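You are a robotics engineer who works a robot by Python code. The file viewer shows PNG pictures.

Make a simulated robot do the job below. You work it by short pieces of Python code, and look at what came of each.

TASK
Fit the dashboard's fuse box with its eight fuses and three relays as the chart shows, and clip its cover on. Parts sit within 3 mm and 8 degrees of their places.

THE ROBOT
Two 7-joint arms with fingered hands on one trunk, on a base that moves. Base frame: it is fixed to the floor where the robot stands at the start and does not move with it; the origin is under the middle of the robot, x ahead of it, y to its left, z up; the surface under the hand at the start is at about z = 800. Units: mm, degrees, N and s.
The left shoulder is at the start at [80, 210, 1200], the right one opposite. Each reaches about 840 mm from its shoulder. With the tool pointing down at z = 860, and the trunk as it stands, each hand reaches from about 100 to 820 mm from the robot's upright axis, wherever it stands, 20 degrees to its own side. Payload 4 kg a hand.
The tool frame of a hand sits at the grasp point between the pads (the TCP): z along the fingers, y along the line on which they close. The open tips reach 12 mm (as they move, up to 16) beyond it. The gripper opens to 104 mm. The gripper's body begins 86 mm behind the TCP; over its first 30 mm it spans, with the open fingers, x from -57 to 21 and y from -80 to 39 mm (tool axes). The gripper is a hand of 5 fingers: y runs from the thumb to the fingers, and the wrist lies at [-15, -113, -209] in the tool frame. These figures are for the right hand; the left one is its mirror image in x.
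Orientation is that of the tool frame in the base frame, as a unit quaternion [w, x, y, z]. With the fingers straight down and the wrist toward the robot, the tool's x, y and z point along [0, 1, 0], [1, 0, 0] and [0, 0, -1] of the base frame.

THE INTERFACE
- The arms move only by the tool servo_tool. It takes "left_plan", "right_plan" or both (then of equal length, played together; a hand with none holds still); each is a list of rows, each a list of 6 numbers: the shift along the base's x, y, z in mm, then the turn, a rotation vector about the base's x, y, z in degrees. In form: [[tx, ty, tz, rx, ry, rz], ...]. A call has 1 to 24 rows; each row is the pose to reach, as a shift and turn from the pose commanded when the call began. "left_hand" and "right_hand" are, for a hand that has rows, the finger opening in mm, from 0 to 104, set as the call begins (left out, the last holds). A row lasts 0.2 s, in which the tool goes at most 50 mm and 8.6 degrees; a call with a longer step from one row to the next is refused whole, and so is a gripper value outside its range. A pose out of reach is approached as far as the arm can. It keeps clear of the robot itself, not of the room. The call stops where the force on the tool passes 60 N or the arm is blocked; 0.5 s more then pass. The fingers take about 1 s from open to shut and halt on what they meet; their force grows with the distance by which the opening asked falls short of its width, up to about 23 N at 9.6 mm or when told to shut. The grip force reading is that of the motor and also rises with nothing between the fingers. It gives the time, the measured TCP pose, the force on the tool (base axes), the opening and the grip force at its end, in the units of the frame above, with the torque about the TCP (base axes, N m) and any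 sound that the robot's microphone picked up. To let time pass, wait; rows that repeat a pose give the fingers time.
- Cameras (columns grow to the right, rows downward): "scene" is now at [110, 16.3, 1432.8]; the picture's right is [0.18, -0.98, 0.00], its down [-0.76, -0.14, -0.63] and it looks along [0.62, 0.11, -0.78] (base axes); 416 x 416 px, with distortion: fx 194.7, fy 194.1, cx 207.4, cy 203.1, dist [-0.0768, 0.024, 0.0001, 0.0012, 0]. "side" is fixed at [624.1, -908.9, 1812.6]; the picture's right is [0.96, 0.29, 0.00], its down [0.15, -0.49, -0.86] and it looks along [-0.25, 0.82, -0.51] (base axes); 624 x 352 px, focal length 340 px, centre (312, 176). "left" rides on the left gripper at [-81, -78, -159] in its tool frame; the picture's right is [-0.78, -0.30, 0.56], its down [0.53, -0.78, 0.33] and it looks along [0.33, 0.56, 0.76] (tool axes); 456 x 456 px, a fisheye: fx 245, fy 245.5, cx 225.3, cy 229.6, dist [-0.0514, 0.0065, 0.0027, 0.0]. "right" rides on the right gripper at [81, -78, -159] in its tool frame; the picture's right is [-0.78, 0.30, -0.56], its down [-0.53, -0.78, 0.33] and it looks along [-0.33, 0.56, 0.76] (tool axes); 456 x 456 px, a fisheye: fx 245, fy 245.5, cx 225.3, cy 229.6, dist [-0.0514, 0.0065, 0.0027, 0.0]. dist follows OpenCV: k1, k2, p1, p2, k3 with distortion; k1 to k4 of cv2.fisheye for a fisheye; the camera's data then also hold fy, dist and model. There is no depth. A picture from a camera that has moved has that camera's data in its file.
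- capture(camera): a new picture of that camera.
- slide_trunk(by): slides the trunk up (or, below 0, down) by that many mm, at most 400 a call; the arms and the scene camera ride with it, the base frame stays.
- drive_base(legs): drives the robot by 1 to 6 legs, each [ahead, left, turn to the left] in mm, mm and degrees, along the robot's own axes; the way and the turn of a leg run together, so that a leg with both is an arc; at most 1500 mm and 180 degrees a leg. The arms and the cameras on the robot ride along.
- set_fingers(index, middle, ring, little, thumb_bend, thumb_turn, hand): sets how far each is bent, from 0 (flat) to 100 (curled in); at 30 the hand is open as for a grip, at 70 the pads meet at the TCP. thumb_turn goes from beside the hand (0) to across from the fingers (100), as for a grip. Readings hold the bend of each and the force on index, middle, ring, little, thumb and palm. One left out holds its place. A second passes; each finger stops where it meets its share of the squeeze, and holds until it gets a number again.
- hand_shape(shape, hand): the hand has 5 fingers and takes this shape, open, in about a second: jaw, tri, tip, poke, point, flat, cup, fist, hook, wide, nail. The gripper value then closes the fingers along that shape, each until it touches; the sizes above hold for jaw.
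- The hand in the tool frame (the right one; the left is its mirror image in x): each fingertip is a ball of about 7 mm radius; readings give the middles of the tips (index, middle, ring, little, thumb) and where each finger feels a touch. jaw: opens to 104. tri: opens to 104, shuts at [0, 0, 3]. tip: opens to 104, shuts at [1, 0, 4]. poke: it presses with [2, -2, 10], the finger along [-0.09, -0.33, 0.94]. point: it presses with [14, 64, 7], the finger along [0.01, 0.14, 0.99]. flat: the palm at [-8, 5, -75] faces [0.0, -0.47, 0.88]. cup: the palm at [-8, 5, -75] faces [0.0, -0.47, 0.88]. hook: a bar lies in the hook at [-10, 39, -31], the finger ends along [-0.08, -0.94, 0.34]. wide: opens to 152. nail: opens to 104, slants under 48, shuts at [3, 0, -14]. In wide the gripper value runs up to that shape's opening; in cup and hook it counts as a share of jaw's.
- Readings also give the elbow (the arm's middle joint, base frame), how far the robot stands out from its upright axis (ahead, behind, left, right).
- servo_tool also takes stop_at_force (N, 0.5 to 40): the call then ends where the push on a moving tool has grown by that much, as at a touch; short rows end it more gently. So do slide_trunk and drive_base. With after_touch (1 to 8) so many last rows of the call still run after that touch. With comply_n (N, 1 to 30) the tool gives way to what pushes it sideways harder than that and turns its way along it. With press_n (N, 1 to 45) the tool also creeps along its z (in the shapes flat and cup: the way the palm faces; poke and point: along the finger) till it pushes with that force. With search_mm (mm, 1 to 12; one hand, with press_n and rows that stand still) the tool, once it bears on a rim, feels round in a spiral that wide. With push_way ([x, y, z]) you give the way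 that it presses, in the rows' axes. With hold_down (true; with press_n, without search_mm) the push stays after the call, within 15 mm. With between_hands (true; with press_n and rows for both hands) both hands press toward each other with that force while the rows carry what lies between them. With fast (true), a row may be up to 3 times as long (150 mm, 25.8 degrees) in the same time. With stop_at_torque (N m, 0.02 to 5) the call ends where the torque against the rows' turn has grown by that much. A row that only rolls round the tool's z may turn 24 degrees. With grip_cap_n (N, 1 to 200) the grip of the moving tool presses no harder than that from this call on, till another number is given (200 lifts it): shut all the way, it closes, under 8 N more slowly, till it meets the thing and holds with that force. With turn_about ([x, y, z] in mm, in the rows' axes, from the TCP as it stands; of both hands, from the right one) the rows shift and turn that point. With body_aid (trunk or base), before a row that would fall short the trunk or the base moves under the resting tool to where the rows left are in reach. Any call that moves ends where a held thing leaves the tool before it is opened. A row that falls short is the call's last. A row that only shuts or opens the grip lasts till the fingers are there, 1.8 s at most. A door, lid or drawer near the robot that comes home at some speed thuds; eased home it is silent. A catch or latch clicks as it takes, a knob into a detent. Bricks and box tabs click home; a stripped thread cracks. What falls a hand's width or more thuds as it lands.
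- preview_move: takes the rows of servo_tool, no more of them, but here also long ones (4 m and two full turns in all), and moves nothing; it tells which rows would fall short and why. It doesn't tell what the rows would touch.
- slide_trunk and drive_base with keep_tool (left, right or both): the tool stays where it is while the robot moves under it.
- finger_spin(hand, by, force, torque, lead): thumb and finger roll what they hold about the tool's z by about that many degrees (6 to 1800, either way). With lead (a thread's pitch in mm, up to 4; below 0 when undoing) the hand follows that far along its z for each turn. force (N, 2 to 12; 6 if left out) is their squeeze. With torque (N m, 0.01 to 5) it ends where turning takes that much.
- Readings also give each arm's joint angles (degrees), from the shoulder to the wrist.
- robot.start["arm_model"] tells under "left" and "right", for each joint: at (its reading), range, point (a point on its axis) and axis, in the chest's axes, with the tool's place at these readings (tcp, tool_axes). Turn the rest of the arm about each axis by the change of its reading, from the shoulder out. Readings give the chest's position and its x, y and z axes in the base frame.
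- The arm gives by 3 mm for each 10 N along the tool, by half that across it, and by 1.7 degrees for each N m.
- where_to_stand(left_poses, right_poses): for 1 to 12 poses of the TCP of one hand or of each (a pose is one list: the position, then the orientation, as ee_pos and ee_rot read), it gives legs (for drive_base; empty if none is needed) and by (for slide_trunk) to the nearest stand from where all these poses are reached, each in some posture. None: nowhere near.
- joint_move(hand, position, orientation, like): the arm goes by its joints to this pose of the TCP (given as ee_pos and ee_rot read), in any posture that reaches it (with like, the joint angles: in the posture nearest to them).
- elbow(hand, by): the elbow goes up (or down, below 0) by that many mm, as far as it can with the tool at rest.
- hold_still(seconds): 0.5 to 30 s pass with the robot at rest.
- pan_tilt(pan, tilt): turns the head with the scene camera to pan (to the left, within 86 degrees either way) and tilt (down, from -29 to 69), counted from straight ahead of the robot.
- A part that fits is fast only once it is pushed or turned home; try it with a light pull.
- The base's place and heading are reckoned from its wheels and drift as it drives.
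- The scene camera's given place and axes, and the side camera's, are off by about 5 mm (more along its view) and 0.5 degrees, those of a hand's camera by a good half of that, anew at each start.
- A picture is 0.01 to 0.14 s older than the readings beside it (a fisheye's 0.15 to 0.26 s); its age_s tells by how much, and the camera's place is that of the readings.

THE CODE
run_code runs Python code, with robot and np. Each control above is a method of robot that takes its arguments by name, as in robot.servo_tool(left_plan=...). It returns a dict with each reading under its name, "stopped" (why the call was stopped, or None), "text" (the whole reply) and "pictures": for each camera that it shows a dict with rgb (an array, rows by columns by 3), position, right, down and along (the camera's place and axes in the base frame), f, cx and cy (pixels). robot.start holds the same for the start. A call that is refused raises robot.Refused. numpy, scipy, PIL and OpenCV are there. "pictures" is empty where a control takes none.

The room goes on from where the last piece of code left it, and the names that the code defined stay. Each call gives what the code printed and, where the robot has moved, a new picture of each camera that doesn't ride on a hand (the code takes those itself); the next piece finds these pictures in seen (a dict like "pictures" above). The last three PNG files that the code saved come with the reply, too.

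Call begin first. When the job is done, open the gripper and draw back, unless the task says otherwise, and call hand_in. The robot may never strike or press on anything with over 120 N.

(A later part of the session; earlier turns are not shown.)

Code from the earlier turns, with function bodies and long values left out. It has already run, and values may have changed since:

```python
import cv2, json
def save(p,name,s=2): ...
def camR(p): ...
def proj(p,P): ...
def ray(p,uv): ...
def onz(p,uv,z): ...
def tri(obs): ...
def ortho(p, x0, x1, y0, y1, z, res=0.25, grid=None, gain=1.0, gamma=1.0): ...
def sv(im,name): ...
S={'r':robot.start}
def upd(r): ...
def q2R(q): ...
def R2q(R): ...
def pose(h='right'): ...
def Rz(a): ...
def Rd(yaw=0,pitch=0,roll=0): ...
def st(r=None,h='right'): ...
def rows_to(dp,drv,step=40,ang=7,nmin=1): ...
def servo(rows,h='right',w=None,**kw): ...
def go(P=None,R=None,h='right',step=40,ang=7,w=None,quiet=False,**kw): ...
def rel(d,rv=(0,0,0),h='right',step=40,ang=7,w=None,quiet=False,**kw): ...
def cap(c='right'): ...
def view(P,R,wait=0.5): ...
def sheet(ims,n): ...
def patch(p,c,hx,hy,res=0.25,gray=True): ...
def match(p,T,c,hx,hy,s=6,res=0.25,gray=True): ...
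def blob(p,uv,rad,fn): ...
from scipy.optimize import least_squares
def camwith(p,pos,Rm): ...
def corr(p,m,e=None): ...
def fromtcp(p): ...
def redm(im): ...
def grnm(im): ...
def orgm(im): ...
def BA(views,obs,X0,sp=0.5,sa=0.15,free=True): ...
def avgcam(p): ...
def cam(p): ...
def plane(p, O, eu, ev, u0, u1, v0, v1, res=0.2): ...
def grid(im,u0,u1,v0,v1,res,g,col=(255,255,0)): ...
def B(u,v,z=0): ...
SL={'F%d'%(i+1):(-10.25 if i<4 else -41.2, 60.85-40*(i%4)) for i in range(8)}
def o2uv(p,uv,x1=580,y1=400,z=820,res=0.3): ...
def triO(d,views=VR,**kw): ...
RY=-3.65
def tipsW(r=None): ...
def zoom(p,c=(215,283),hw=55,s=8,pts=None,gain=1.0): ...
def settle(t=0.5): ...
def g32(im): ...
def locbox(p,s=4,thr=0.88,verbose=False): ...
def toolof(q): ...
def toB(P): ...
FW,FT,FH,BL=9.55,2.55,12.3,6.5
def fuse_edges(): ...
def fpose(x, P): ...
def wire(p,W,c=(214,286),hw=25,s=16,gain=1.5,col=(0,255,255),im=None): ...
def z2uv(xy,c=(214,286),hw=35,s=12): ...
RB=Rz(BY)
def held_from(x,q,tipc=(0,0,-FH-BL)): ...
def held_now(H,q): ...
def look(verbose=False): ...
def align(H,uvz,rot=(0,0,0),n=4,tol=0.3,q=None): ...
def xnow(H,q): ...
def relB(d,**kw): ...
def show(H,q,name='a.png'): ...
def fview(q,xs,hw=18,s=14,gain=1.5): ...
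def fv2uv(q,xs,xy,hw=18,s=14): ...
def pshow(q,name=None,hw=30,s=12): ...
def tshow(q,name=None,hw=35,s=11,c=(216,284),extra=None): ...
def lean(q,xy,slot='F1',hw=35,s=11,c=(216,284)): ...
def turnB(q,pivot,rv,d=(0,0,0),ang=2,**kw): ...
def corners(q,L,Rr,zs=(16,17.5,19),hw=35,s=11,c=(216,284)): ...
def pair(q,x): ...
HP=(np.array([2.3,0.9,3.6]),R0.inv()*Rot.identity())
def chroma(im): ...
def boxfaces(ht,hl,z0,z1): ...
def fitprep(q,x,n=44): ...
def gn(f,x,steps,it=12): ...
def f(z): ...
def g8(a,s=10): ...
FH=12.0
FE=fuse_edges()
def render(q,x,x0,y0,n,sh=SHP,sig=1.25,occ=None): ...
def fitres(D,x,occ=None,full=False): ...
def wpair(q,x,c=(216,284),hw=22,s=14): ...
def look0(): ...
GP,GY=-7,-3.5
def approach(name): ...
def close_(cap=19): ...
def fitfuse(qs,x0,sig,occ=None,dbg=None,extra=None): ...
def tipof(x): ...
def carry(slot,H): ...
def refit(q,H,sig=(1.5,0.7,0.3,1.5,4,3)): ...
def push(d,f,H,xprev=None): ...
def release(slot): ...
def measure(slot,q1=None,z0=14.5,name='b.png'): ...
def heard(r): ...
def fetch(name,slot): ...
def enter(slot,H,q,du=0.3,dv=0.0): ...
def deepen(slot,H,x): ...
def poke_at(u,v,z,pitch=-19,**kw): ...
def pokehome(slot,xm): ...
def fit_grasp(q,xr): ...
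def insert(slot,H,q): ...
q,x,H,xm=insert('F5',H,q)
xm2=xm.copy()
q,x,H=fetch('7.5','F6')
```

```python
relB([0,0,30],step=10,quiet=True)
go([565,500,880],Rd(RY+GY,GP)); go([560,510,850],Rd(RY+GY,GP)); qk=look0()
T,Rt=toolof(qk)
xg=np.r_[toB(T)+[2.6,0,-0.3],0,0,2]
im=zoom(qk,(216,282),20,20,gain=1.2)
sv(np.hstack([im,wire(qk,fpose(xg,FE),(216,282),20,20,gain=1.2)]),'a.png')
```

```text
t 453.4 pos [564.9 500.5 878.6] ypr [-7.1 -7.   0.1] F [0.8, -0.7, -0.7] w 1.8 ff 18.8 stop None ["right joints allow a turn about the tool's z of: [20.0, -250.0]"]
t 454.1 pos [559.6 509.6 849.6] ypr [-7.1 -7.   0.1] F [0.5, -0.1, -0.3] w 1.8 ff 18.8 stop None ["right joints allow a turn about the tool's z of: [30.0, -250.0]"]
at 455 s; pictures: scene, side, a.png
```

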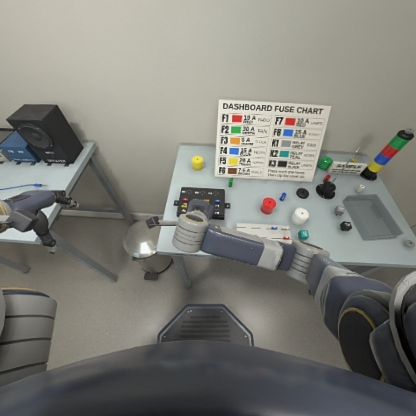

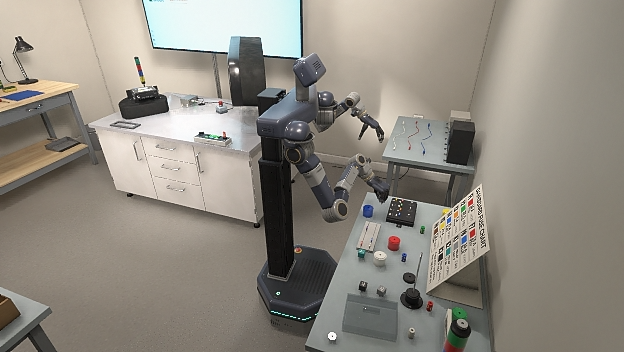

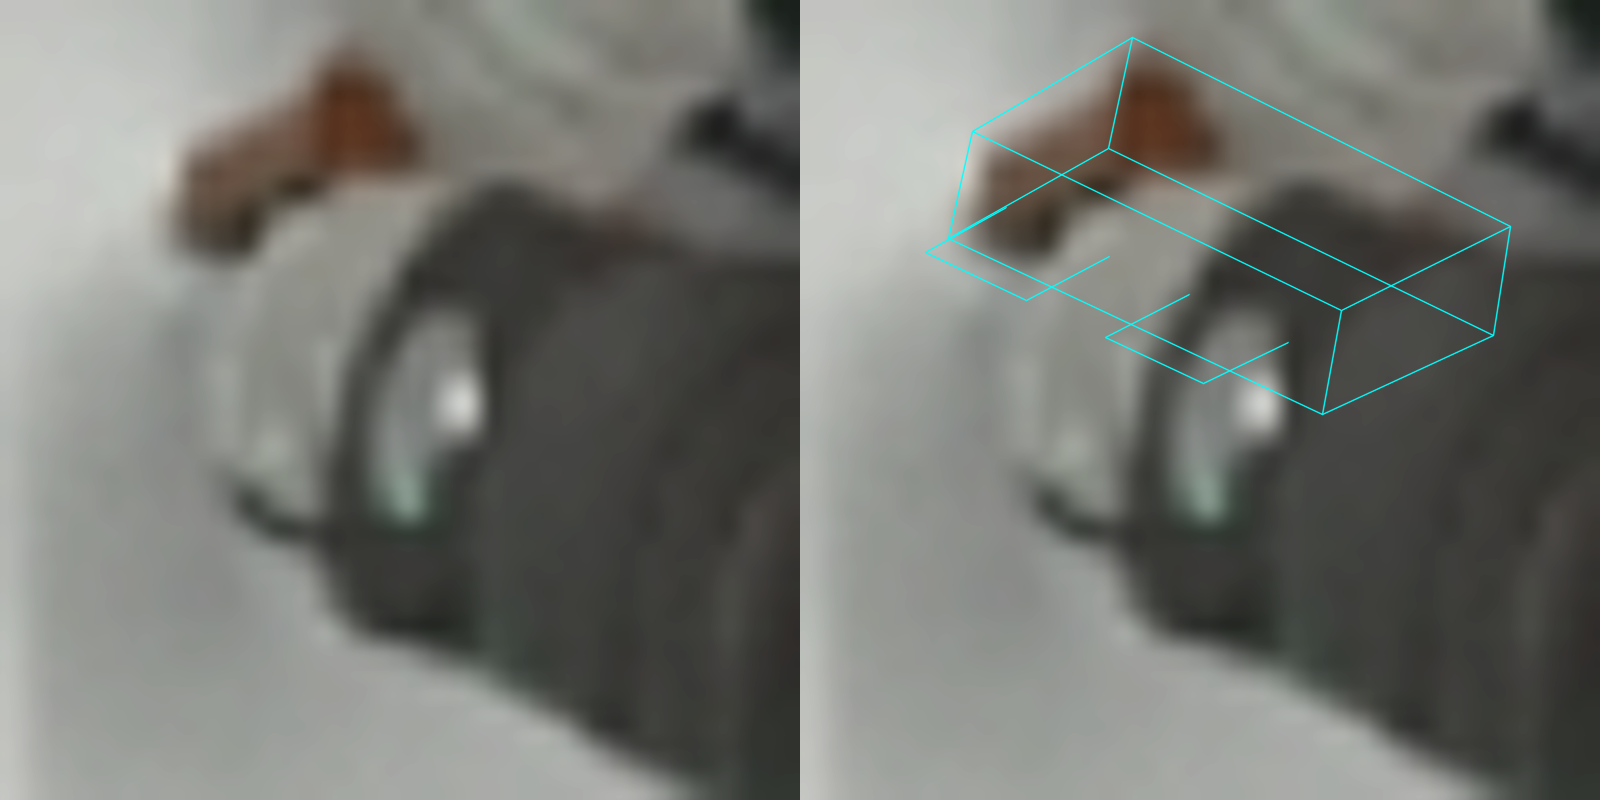

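```python
def capavg(n=5):
    ps=[cap() for i in range(n)]; p=dict(ps[0]); p['rgb']=np.mean([k['rgb'] for k in ps],0).round().astype(np.uint8); return p
KS=[]
for P,R in [([540,520,880],Rd(-7,-7)),([540,520,880],Rd(-7,-7,-25)),([540,520,880],Rd(-35,10))]:
    go(P,R,quiet=True); settle(); KS.append(cam(capavg()))
def sat(im,k=2.5,g=1.5):
    y=cv2.cvtColor(im,cv2.COLOR_RGB2YCrCb).astype(float); y[...,1:]=128+(y[...,1:]-128)*k; y[...,0]=255*(y[...,0]/255*g)**0.85
    return cv2.cvtColor(np.clip(y,0,255).astype(np.uint8),cv2.COLOR_YCrCb2RGB)
sv(np.hstack([sat(zoom(k,(216,282),20,15)) for k in KS]),'a.png')
```

```text
at 460 s; pictures: scene, side, a.png
```

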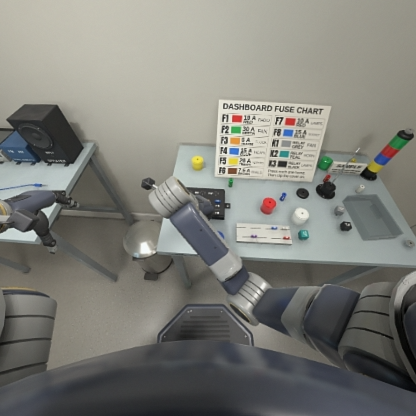

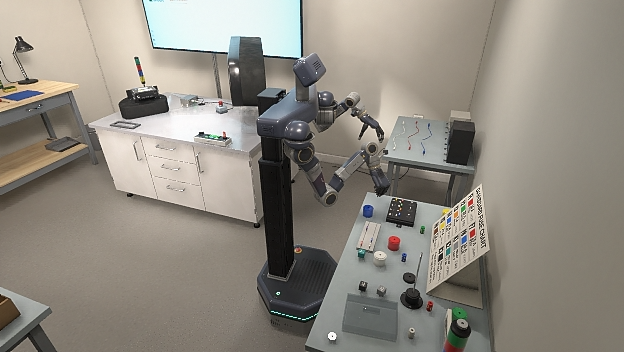

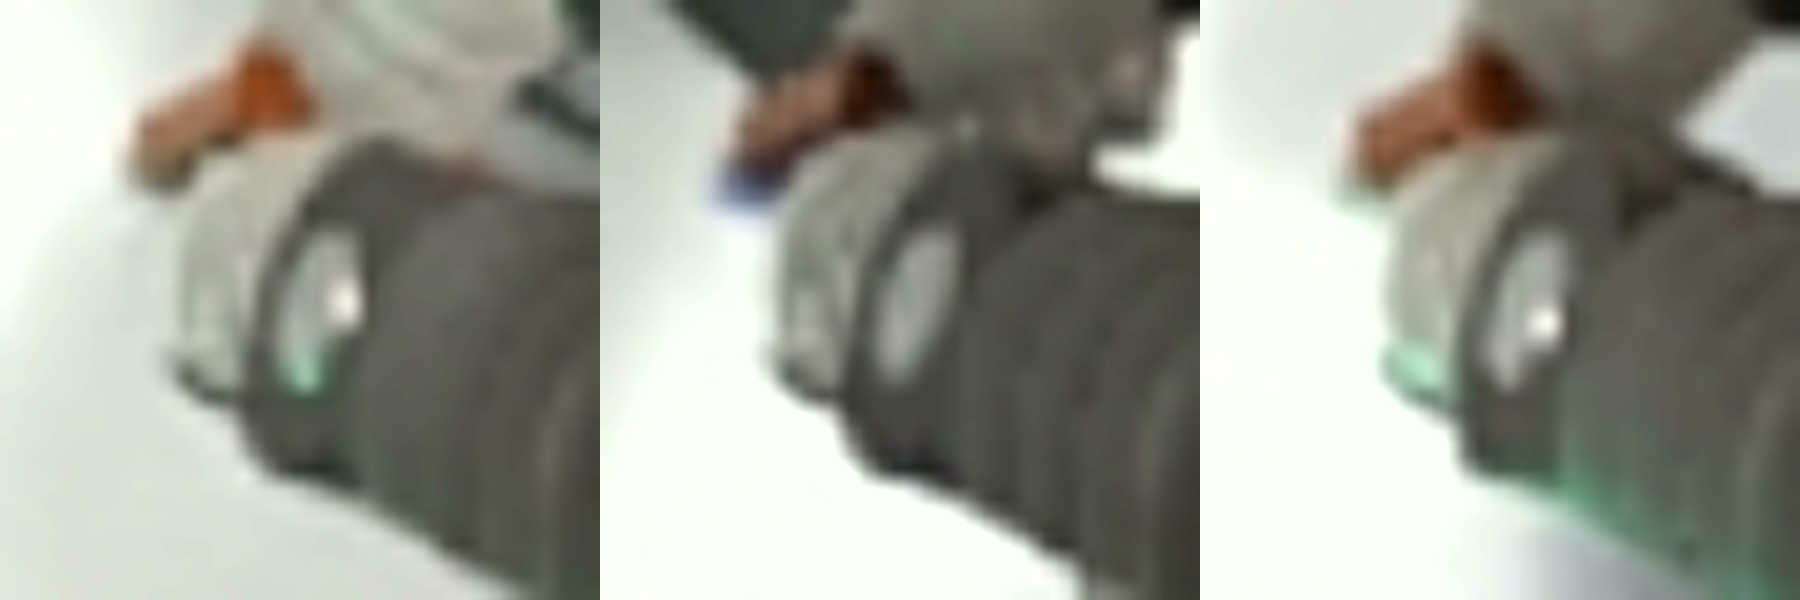

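```python
k=KS[0]; T,Rt=toolof(k); tb=toB(T); Z=lambda xy: z2uv(xy,(216,282),20,15)
pts=[((2.67,9.48,0),(266,36)),((2.67,-9.48,0),(556,190)),((2.19,8.95,-11.8),(143,118)),((-2.19,8.95,-11.8),(133,178)),((0,7.25,-18.5),(116,198))]
x0=np.r_[tb+[2.6,0.3,-0.6],0,0,0]
f=lambda x: np.r_[((proj(k,fpose(x,[a for a,_ in pts]))-np.array([Z(b) for _,b in pts]))/0.5).ravel(),(x-x0)/np.array([2,0.8,0.7,2,6,6])]
x=least_squares(f,x0).x; print((x-np.r_[tb,0,0,0]).round(2),f(x).round(1))
H=held_from(x,k,(0,0,-FH-BL)); print(H[0])
ims=[wire(k,fpose(x,FE),(216,282),20,15,im=sat(zoom(kk,(216,282),20,15))) for kk in KS]; sv(np.hstack(ims),'a.png')
Rn=RB*H[1].inv()
go([560,520,895],Rn,quiet=True); go(B(*SL['F6'],42)-Rn.apply(H[0]),Rn,quiet=True); go(B(*SL['F6'],9)-Rn.apply(H[0]),Rn,step=20)
q=look(); x=xnow(H,q); print(x.round(2)); sv(sat(wpair(q,x),2,1.2),'b.png')
```

```text
[ 1.97 -0.71 -0.06 -0.95 -0.54 -0.92] [-0.3 -0.2 -1.4 -0.2  1.5 -0.3  0.3  0.6 -0.9 -0.1 -0.3 -1.3  0.8 -0.5
 -0.1 -0.2]
[-0.93444513 -0.07633785 18.68339962]
t 463.2 pos [623.5 517.6 858.1] ypr [-6.3 -6.4  1. ] F [0.0, 0.3, -0.6] w 0.9 ff 19.0 stop None ["right joints allow a turn about the tool's z of: [140.0, -220.0]"]
[-4.135e+01  2.221e+01  2.663e+01  5.000e-02  5.000e-02  4.000e-02]
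at 464 s; pictures: scene, side, a.png, b.png
```

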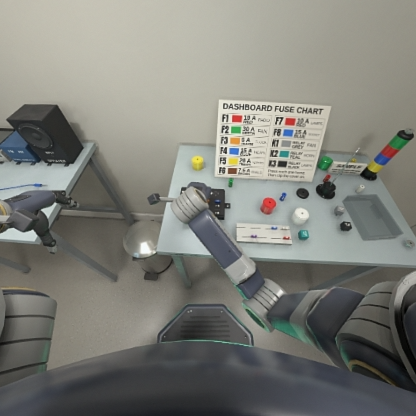

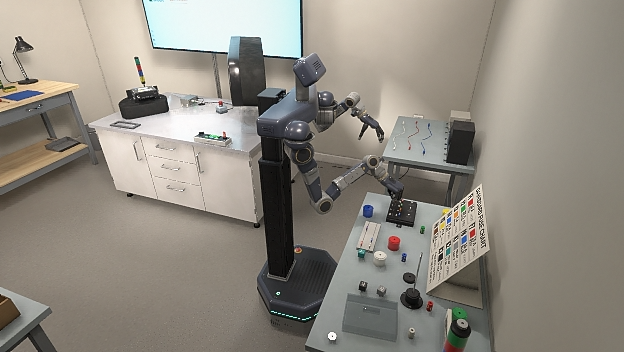

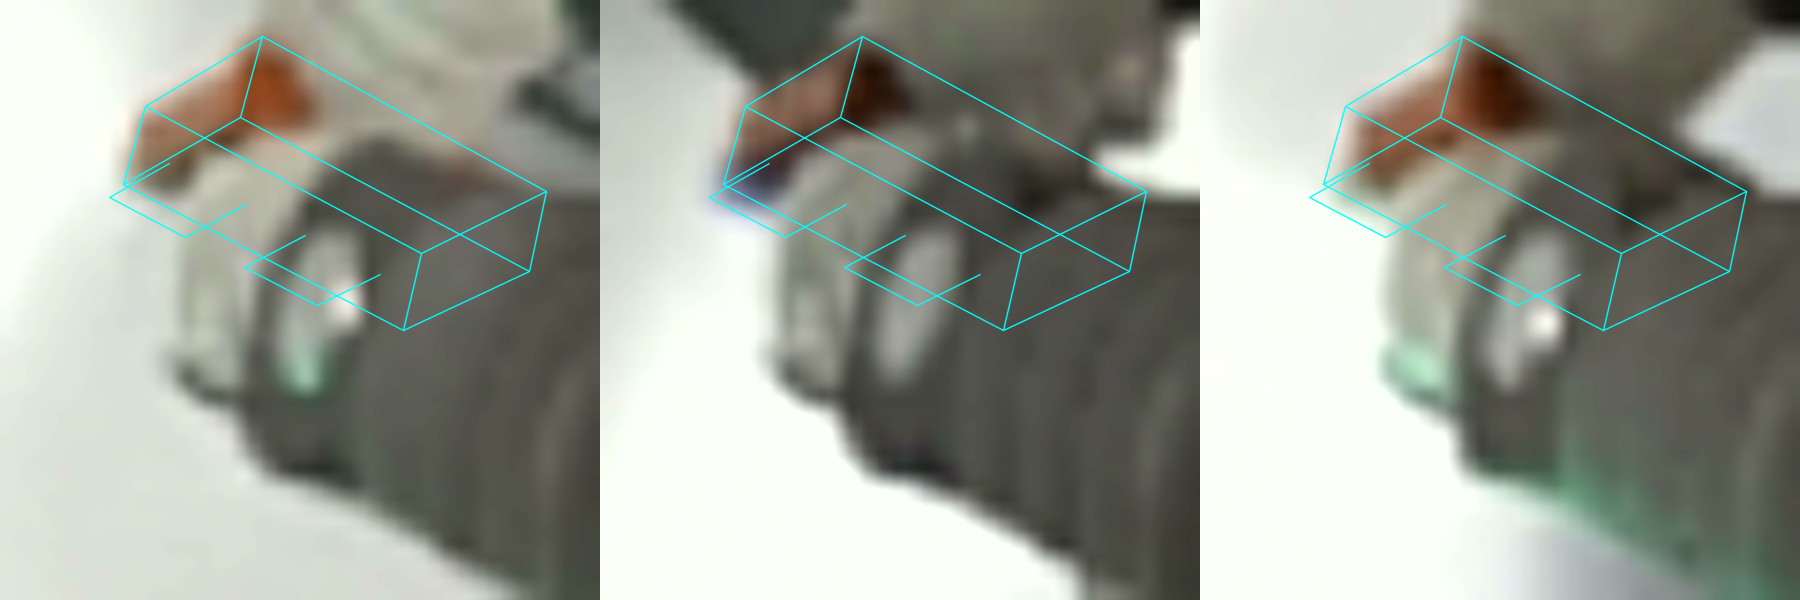

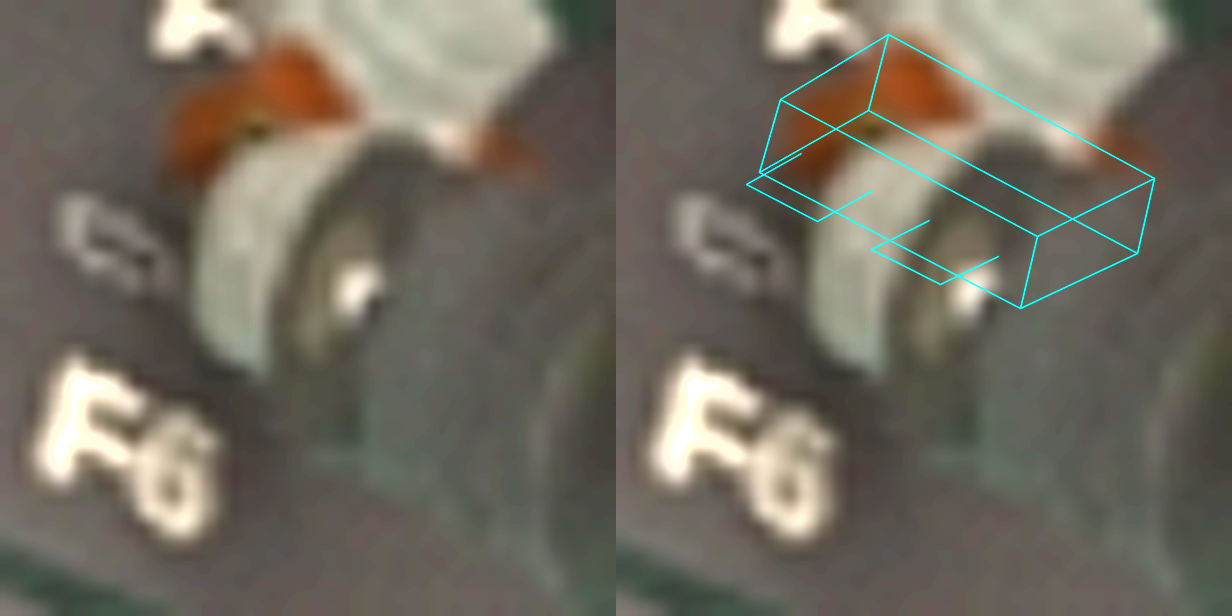

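```python
print(S['r']['right_elbow'],S['r']['right_joint angles'])
x[1]-=0.4; x[0]+=0.2; H=held_from(x,q,(0,0,-FH-BL))
tu,tv=SL['F6'][0]+0.2,SL['F6'][1]
q=align(H,(tu,tv,3.5),q=q,n=1); q=align(H,(tu,tv,1.5),q=q,n=4,tol=0.4); a=sat(wpair(q,xnow(H,q)),2,1.2)
pb,_=held_now(H,q)
r=relB([(tu-pb[0])*0.6,(tv-pb[1])*0.6,-3.0-pb[2]],step=0.5,stop_at_force=3,quiet=True)
q=look(); pb,rb=held_now(H,q); print('in? tip',pb.round(2),rb.round(1),'F',S['r']['right_mean force'],np.array(S['r']['right_finger forces'])[[0,4]])
sv(np.vstack([a,sat(wpair(q,xnow(H,q)),2,1.2)]),'a.png')
```

```text
[296.4, 329.4, 910.6] [-36.9, 23.0, -6.0, 91.6, -28.8, -83.5, 45.1]
 tip [-41.17  21.83   8.13] rot [0.  0.1 0. ] n 6 F [-0.11, -0.28, 0.11]
 tip [-40.9   20.46   4.01] rot [ 0.  -0.   0.1] n 5 F [-0.05, -0.59, -0.41]
 tip [-40.9   20.46   4.01] rot [ 0.  -0.   0.1] n 5 F [-0.05, -0.59, -0.41]
 tip [-41.2   20.92   1.42] rot [0.1 0.  0. ] n 5 F [-0.1, -0.18, -0.33]
in? tip [-40.77  20.6   -2.26] [ 0.1 -0.   0.1] F [-0.05, 0.21, 2.18] [17.3 17.3]
at 469 s; pictures: scene, side, a.png
```

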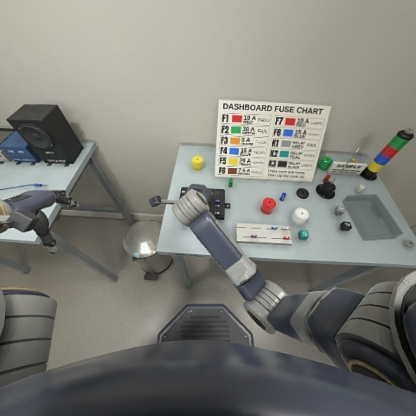

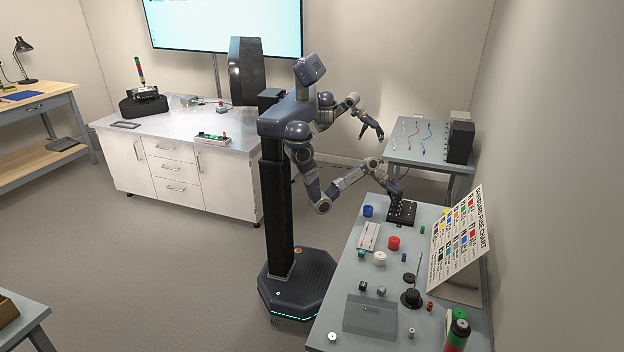

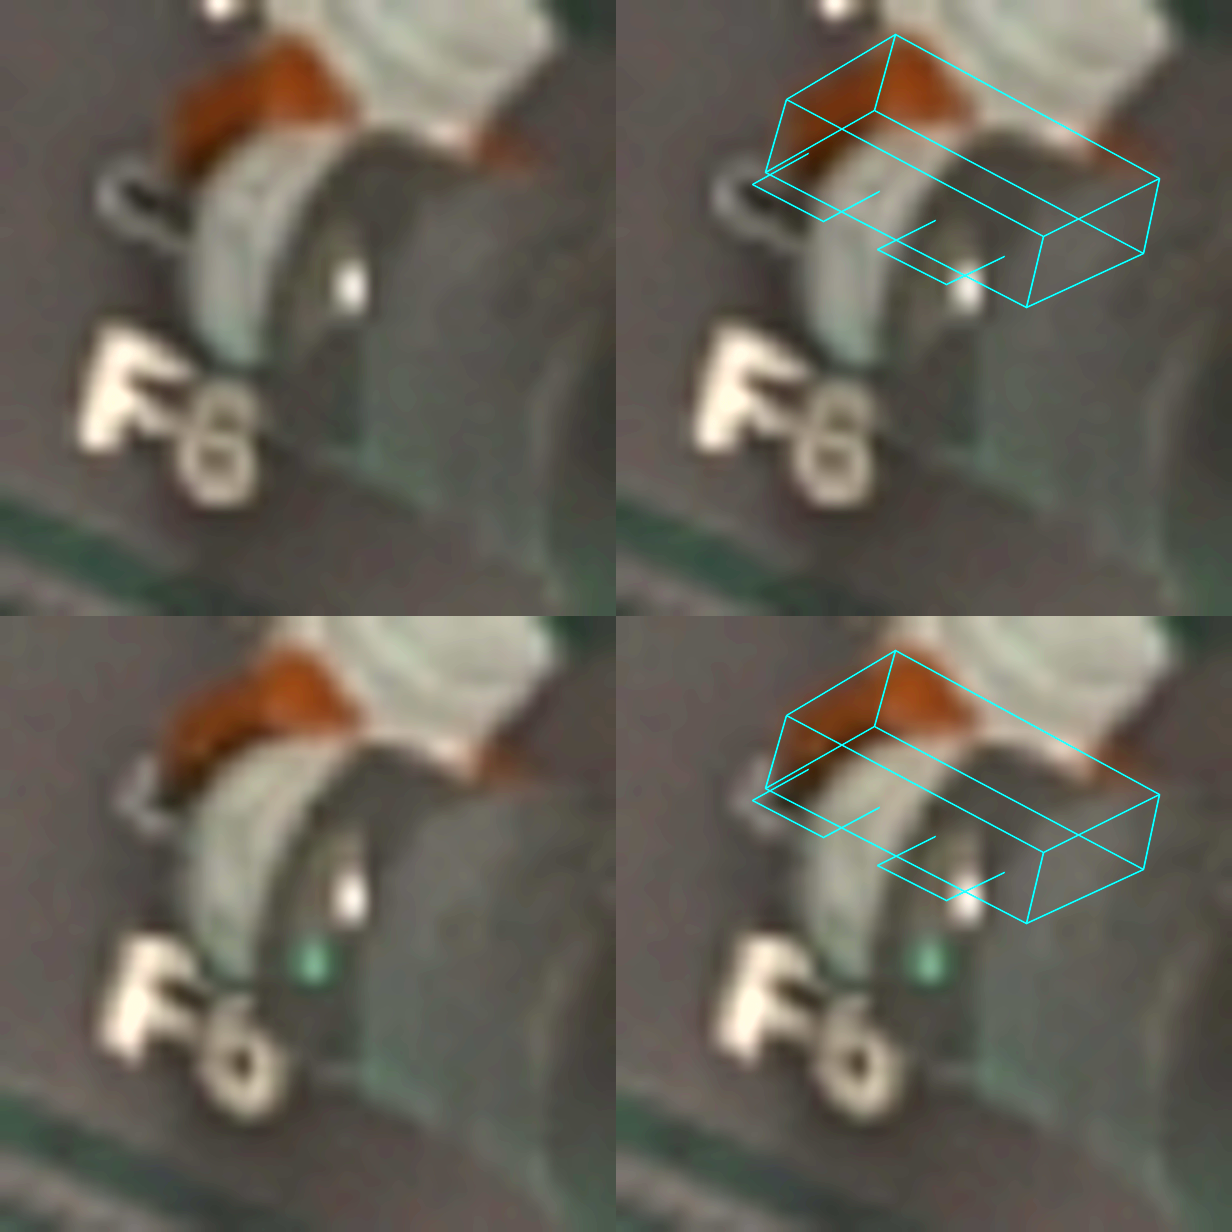

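```python
ims=[]
for k in range(4):
    F=S['r']['right_mean force']; dz=-np.clip((15.5-F[2])*0.55,2,4.5)
    r=relB([np.clip(tu+0.2-pb[0],-.8,.8)*0.7,np.clip(tv-pb[1],-.8,.8)*0.7,dz],step=0.5,stop_at_force=9,quiet=True); snd=heard(r)
    q=look(); pb,rb=held_now(H,q); F=S['r']['right_mean force']; print(pb.round(2),F,np.array(S['r']['right_finger forces'])[[0,4]],snd); ims.append(sat(wpair(q,xnow(H,q),s=9),2,1.2))
    if F[2]>13.3 or snd or abs(F[0])>3.5: break
sv(np.vstack(ims),'a.png')
```

```text
[-40.93  21.21  -3.88] [-0.21, -0.54, 6.66] [17.9 18.3] []
[-40.42  21.11  -5.25] [-2.49, -1.28, 11.24] [17.5 20.4] []
[-40.69  21.5   -6.97] [-1.41, -1.86, 12.8] [18.3 21. ] []
[-40.81  21.65  -7.51] [-1.54, 0.04, 14.28] [18.9 25.8] []
at 478 s; pictures: scene, side, a.png
```

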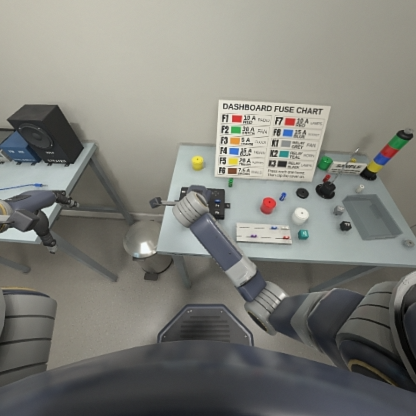

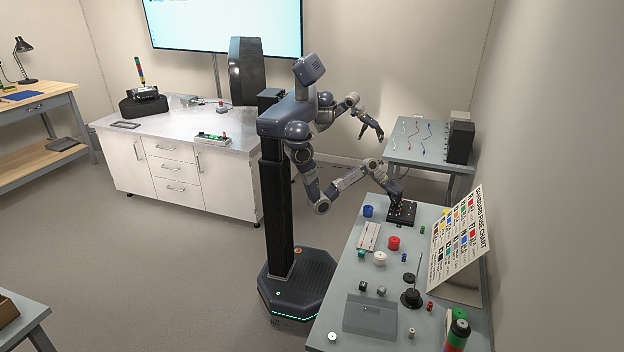

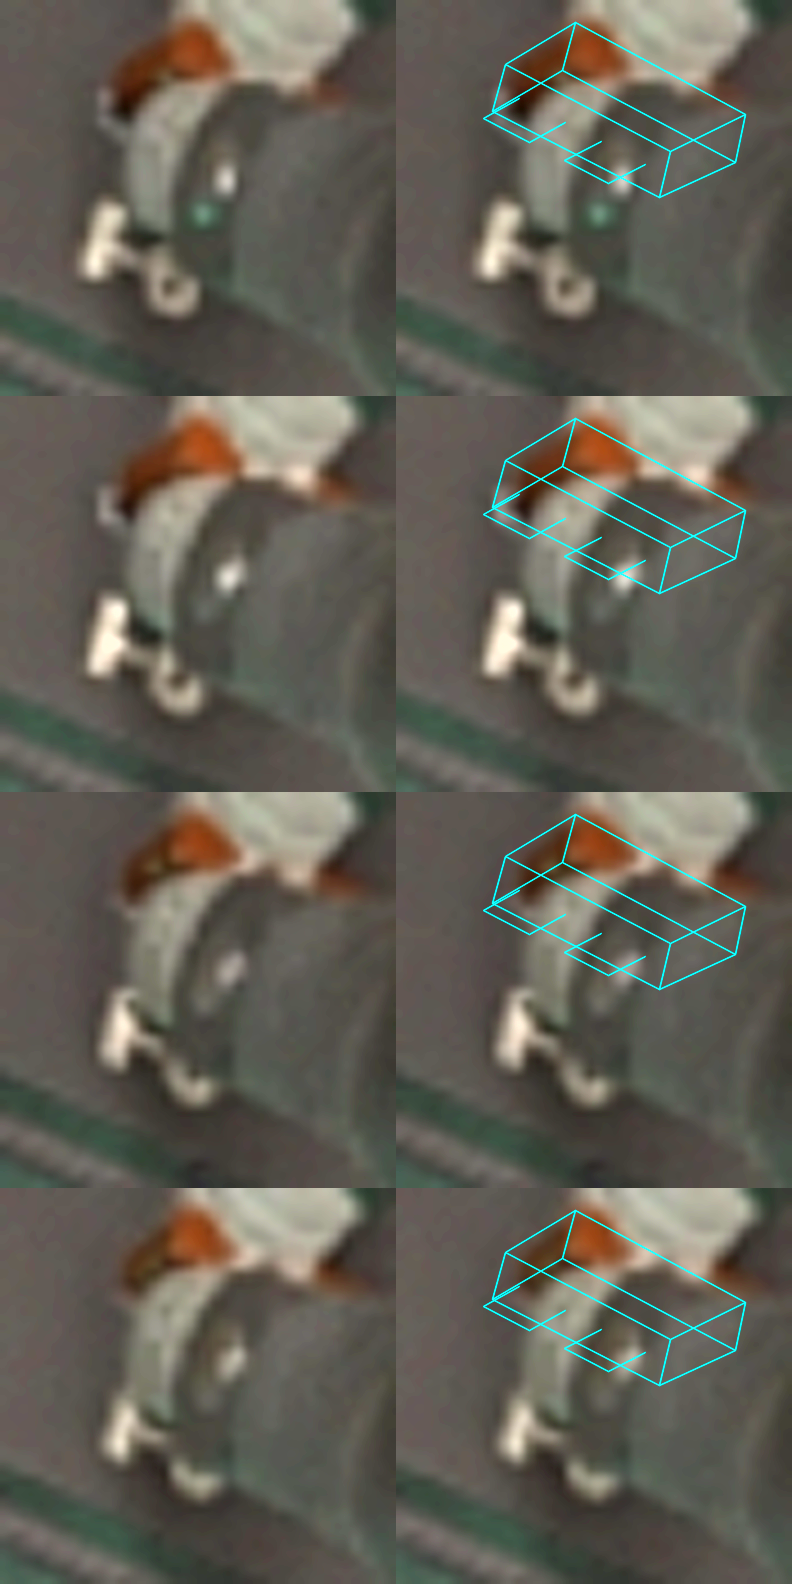

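```python
q1=release('F6'); xm=measure('F6',q1,z0=13.5)
```

```text
F after unloading [0.0, 1.6, 5.1]
 fit [-41.72  22.34  14.7   -5.01  -1.27   0.22] tip [-41.3   20.73  -3.73] occ None cost 136.4
at 485 s; pictures: scene, side, b.png
```

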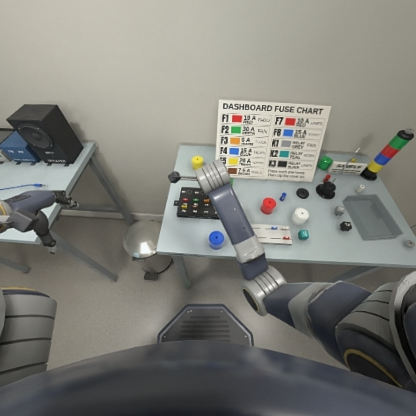

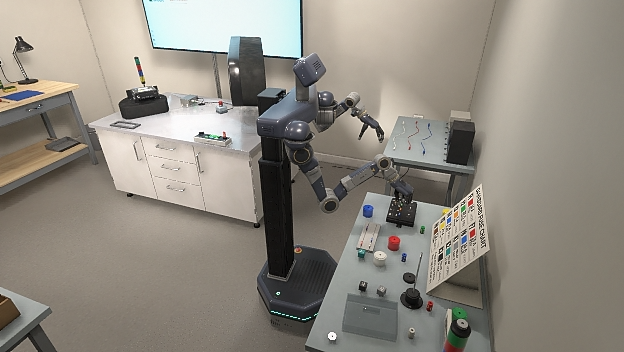

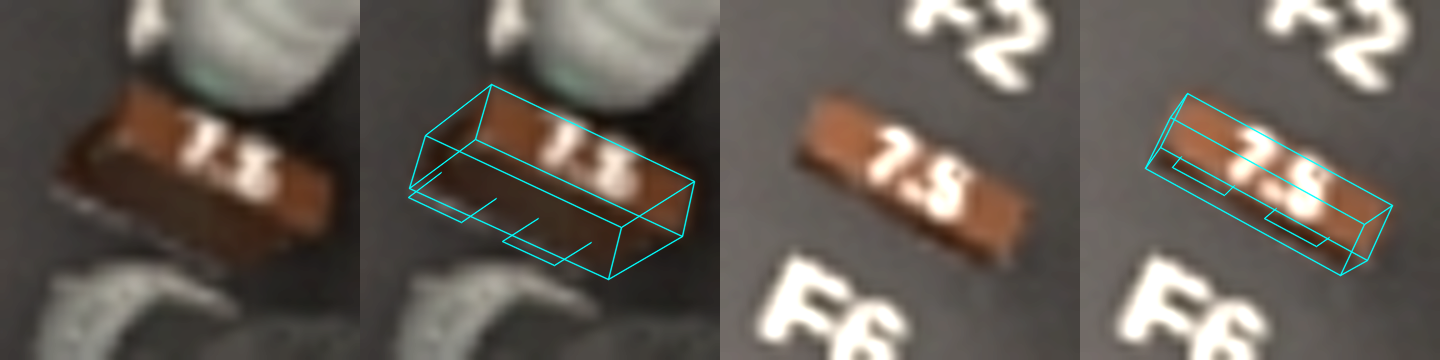

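```python
r=upd(robot.elbow(hand='right',by=130)); st(); print(r['right_elbow'],r['right_joint angles'])
xm2=xm.copy(); xm2[1]=21.2; xm2[0]=-41.5
print(pokehome('F6',xm2))
```

```text
t 487.3 pos [656.  468.5 879.3] ypr [-3.8 -0.2 -0.1] F [-0.9, -0.5, -0.6] w 16.4 ff 0.2 stop None 
[457.7, 171.5, 1055.4] [17.7, 61.8, -84.2, 91.2, 25.9, -85.4, 74.3]
 tip [ -5.66 -22.67  44.68] rot [-0.1 -0.3  0.1] n 11 F [0.17, 0.0, 0.12]
 tip [-40.78  20.45  33.23] rot [  3.7 -18.8   0. ] n 5 F [0.07, -0.11, 0.14]
 tip [-40.78  20.45  33.23] rot [  3.7 -18.8   0. ] n 5 F [0.07, -0.11, 0.14]
 tip [-40.03  20.4   22.23] rot [  3.8 -18.7   0. ] n 4 F [0.16, 0.11, 0.16]
 tip [-41.37  21.25  22.93] rot [  3.7 -18.8  -0. ] n 4 F [-0.22, -0.37, -0.05]
t 496.9 pos [621.5 514.4 853.9] ypr [ -4.5 -18.9   3.8] F [-1.1, 0.3, 2.1] w 0.0 ff 0.0 stop stopped in row 9 (right hand): the force on the tool changed by as much as was asked; the commanded pose now lies on the row's line, as far along as the tool got ["right joints allow a turn about the tool's z of: [60.0, -100.0]", "stopped in row 9 (right hand): the force on the tool changed by as much as was asked; the commanded pose now lies on the row's line, as far along as the tool got"]
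ball [-41.95  21.41  18.94] F [-0.7, 0.14, 1.8] 1.6 [1.9, 1.1, 3.4]
ball [-40.63  20.94  17.78] F [0.48, -0.21, 6.91] 6.7 [1.2, 0.5, 2.6]
[]
ball [-40.24  21.08  15.43] F [1.41, -0.23, 8.75] 9.7 [2.5, -4.9, 0.6]
['heard: snap']
 fit [-41.73  22.18  12.68  -4.24  -2.09   0.39] tip [-41.05  20.82  -5.76] occ None cost 151.4
True
at 507 s; pictures: scene, side, a.png, b.png
```

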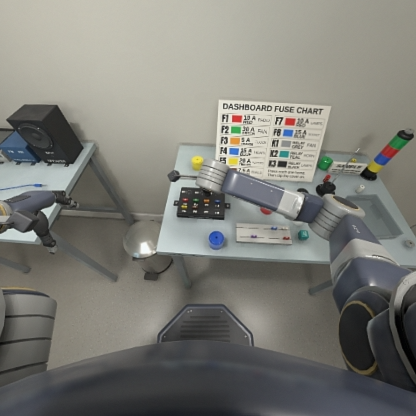

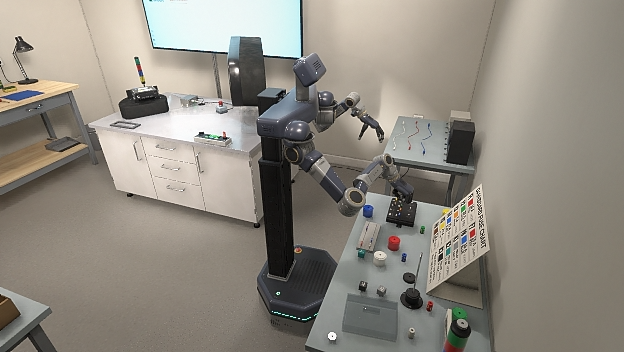

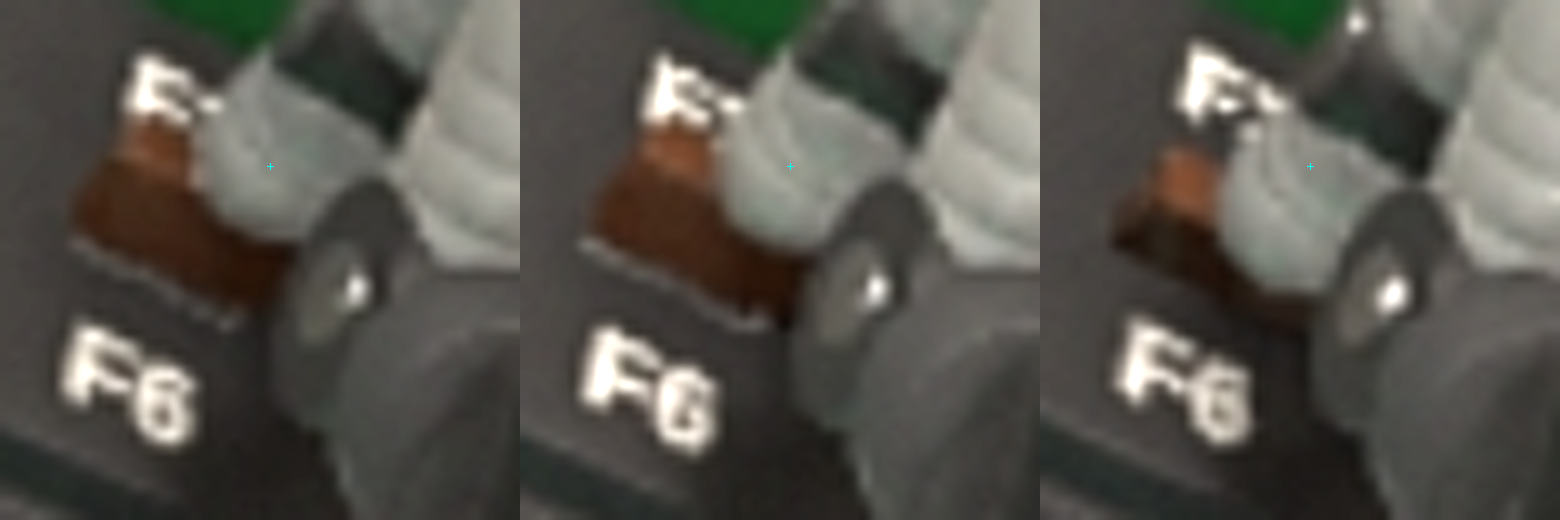

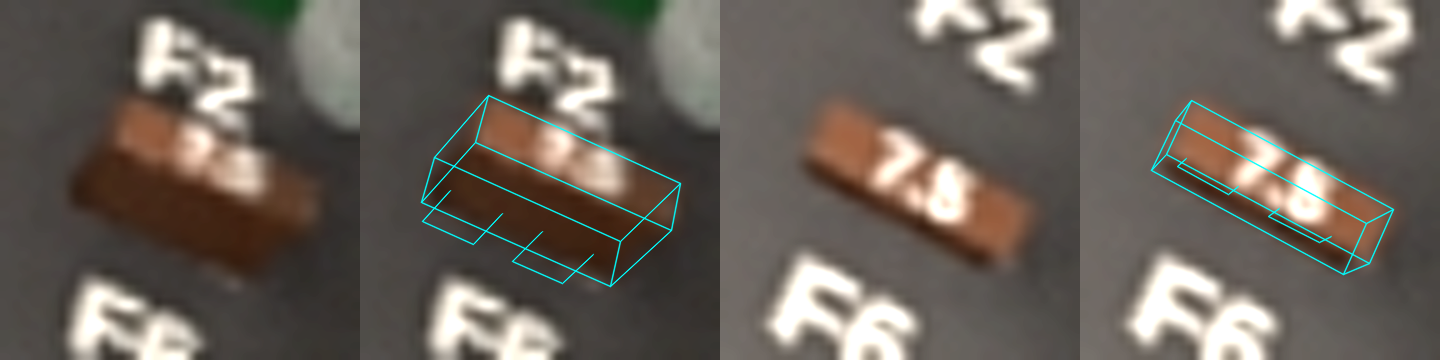

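```python
def repress(slot,dv=-2.5,name='b.png'):
    if S['r']['right_shape']!='poke': upd(robot.hand_shape(shape='poke',hand='right')); settle(1.0)
    u=SL[slot][0]+0.7; v=SL[slot][1]+dv
    q=poke_at(u,v,30,n=1,tol=0.5); q=poke_at(u,v,20,q=q,n=4,tol=0.55); pb,_=held_now(HP,q)
    r=relB([(u-pb[0])*0.6,(v-pb[1])*0.6,-6],step=0.7,stop_at_force=3,quiet=True); q=look(); pshow(q); pb,_=held_now(HP,q)
    for k in range(3):
        r=relB([np.clip(u+0.6-pb[0],-0.8,0.8)*0.7,0,-3 if k==0 else -2],step=0.5,stop_at_force=9,quiet=True); q=look(); pshow(q); pb,_=held_now(HP,q); print(heard(r))
        if S['r']['right_mean force'][2]>11.5 or abs(S['r']['right_fingertips'][0][1]-0.5)>3: break
    relB([0,0,7],step=2.5,quiet=True); relB([0,0,18],step=8,quiet=True); q1=look(); return measure(slot,q1,z0=12,name=name)
repress('F6',-3,'a.png'); repress('F3',-2,'b.png')
```

```text
tip [ -5.15 -21.76  46.7 ] rot [ 0.3  0.1 -0.3] n 11 F [0.31, 0.09, -0.1]
 tip [-41.73  16.98  29.93] rot [  3.8 -19.2   0.1] n 5 F [0.38, -0.05, 0.01]
 tip [-41.73  16.98  29.93] rot [  3.8 -19.2   0.1] n 5 F [0.38, -0.05, 0.01]
 tip [-40.99  17.86  19.75] rot [  3.8 -19.1  -0.1] n 4 F [0.11, -0.1, 0.23]
t 513.2 pos [624.  510.6 852.2] ypr [ -4.3 -19.1   3.9] F [-1.6, 1.1, 2.8] w 0.0 ff 0.1 stop stopped in row 9 (right hand): the force on the tool changed by as much as was asked; the commanded pose now lies on the row's line, as far along as the tool got ["right joints allow a turn about the tool's z of: [60.0, -100.0]", "stopped in row 9 (right hand): the force on the tool changed by as much as was asked; the commanded pose now lies on the row's line, as far along as the tool got"]
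ball [-39.51  17.61  17.02] F [-0.56, 0.43, 1.56] 0.5 [1.1, 4.9, 3.9]
ball [-39.16  17.24  15.96] F [2.13, -0.72, 3.64] 4.1 [2.5, 1.1, 2.9]
[]
ball [-38.61  16.85  14.83] F [2.85, -0.24, 6.11] 6.9 [1.9, 0.2, 2.9]
[]
ball [-38.71  16.48  10.29] F [4.05, -0.32, 2.0] 5.0 [1.2, 1.0, 3.1]
[]
 fit [-4.158e+01  2.064e+01  1.182e+01  3.100e-01 -2.470e+00  2.000e-02] tip [-40.78  20.74  -6.67] occ None cost 158.9
 tip [ -7.66 -22.73  47.33] rot [-0.1 -0.   0. ] n 11 F [0.2, 0.06, 0.08]
 tip [ -9.3  -19.97  29.62] rot [  4.  -18.9   0. ] n 9 F [-0.2, -0.07, 0.19]
 tip [ -9.3  -19.97  29.62] rot [  4.  -18.9   0. ] n 9 F [-0.2, -0.07, 0.19]
 tip [ -9.46 -20.53  19.92] rot [  4.  -18.9   0.1] n 9 F [-0.16, 0.08, 0.05]
t 530.0 pos [651.3 469.  853.4] ypr [ -4.4 -18.8   4.2] F [0.3, -0.6, 0.2] w 0.0 ff 0.1 stop stopped in row 9 (right hand): the force on the tool changed by as much as was asked; the commanded pose now lies on the row's line, as far along as the tool got ["right joints allow a turn about the tool's z of: [70.0, -360.0]", "stopped in row 9 (right hand): the force on the tool changed by as much as was asked; the commanded pose now lies on the row's line, as far along as the tool got"]
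ball [ -9.41 -21.67  17.06] F [0.43, -0.18, 1.01] 1.5 [1.7, -0.7, 3.2]
ball [ -8.94 -21.97  16.06] F [-0.13, 0.29, 4.62] 4.6 [2.3, 1.1, 2.8]
[]
ball [ -8.75 -21.89  15.07] F [-0.63, -1.03, 8.13] 7.9 [2.0, 2.1, 3.8]
[]
ball [ -8.03 -21.76  14.74] F [-0.59, -1.32, 10.14] 9.8 [2.5, 1.3, 2.9]
[]
 fit [-10.08 -19.05  11.82   0.25  -0.39  -0.3 ] tip [ -9.95 -18.97  -6.68] occ None cost 33.9
at 541 s; pictures: scene, side, a.png, b.png
```

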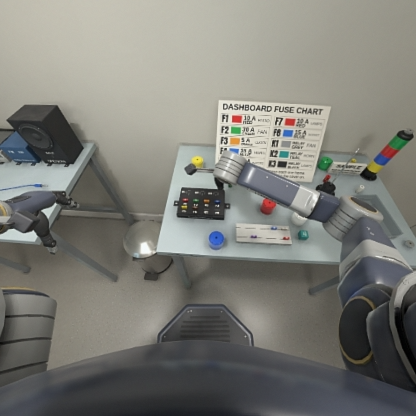

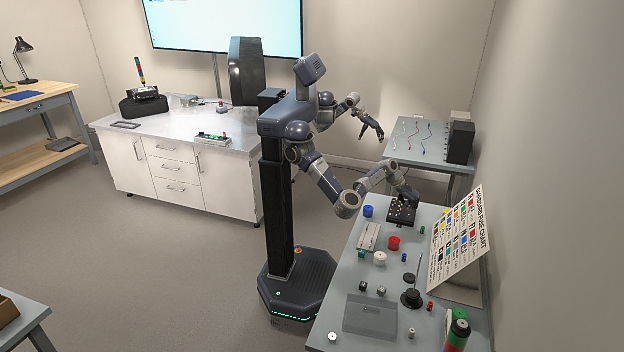

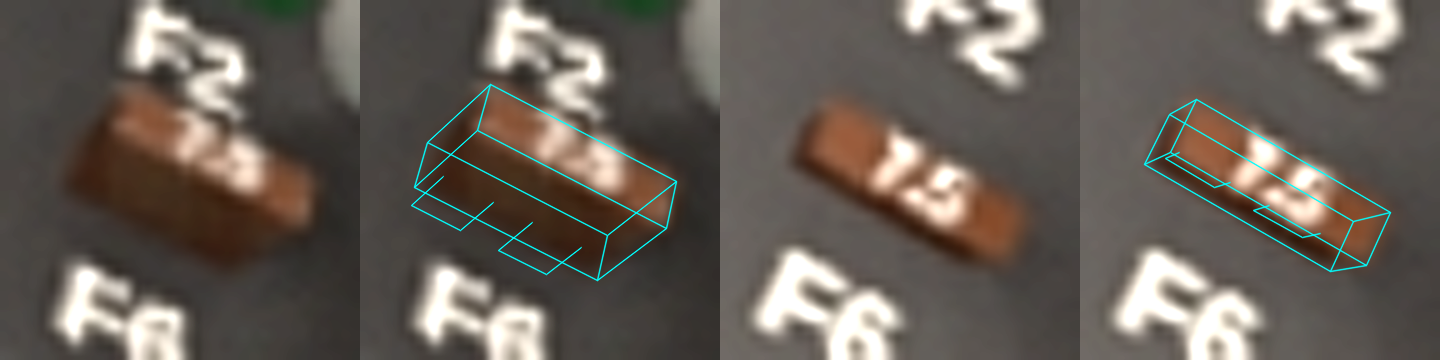

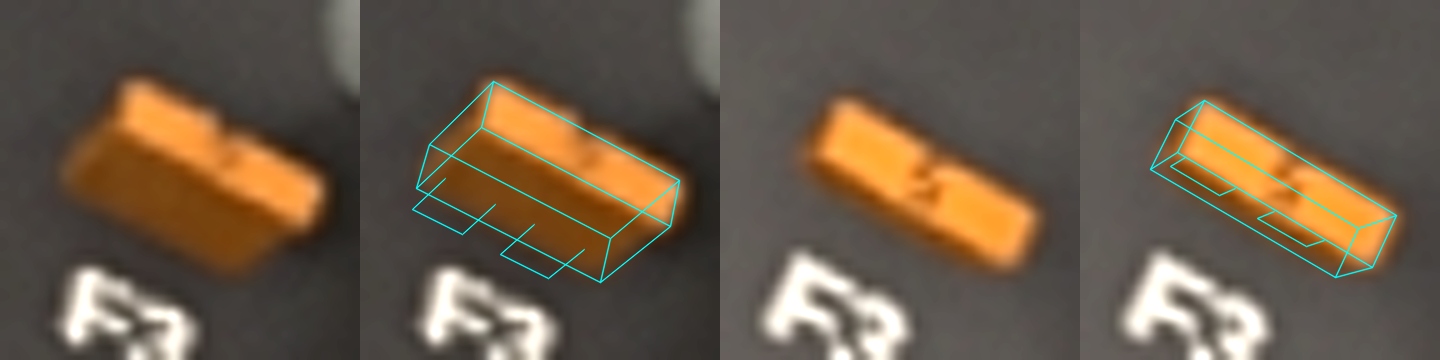

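```python
upd(robot.hand_shape(shape='tip',hand='right')); servo([[0]*6]*3,w=16)
RV=[]
for P,R in [([560,300,930],Rd(-4)),([590,110,915],Rd(-4)),([500,110,905],Rd(-4)),([500,140,900],Rd(30))]:
    go(P,R); settle(); RV.append(cam(capavg(3)))
def zc(p,P,hw=40,s=6,gain=1.3): 
    c=proj(p,P)[0]; im=np.pad(p['rgb'],((hw,hw),(hw,hw),(0,0))); q=dict(p); q['rgb']=im
    return zoom(q,c+hw,hw,s,gain=gain)
sv(np.hstack([zc(p,[522,148,825],hw=36,s=6) for p in RV]),'a.png')
sv(sheet([p['rgb'] for p in RV],4),'b.png'); print(S['r']['right_elbow'],S['r']['right_joint angles'])
```

```text
t 546.3 pos [558.2 299.8 931.8] ypr [-4.   0.   0.3] F [0.0, 0.8, -0.4] w 15.1 ff 0.1 stop None ["right joints allow a turn about the tool's z of: [100.0, -230.0]"]
t 549.1 pos [591.9 109.2 914. ] ypr [-4.5  0.2 -0.1] F [1.4, 0.0, 0.2] w 15.1 ff 0.1 stop None ["right joints allow a turn about the tool's z of: [140.0, -190.0]"]
t 551.0 pos [499.1 109.5 903.8] ypr [-3.6 -0.3  0. ] F [-0.3, 0.1, 0.1] w 15.1 ff 0.1 stop None ["right joints allow a turn about the tool's z of: [130.0, -200.0]"]
t 553.1 pos [498.4 141.1 899.9] ypr [30.1  0.2  0. ] F [0.7, -0.5, 0.3] w 15.1 ff 0.2 stop None ["right joints allow a turn about the tool's z of: [0.0, -180.0]"]
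[147.4, -19.7, 1230.9] [99.4, 94.6, -114.3, 114.1, 101.3, -31.1, -26.7]
at 554 s; pictures: scene, side, a.png, b.png
```

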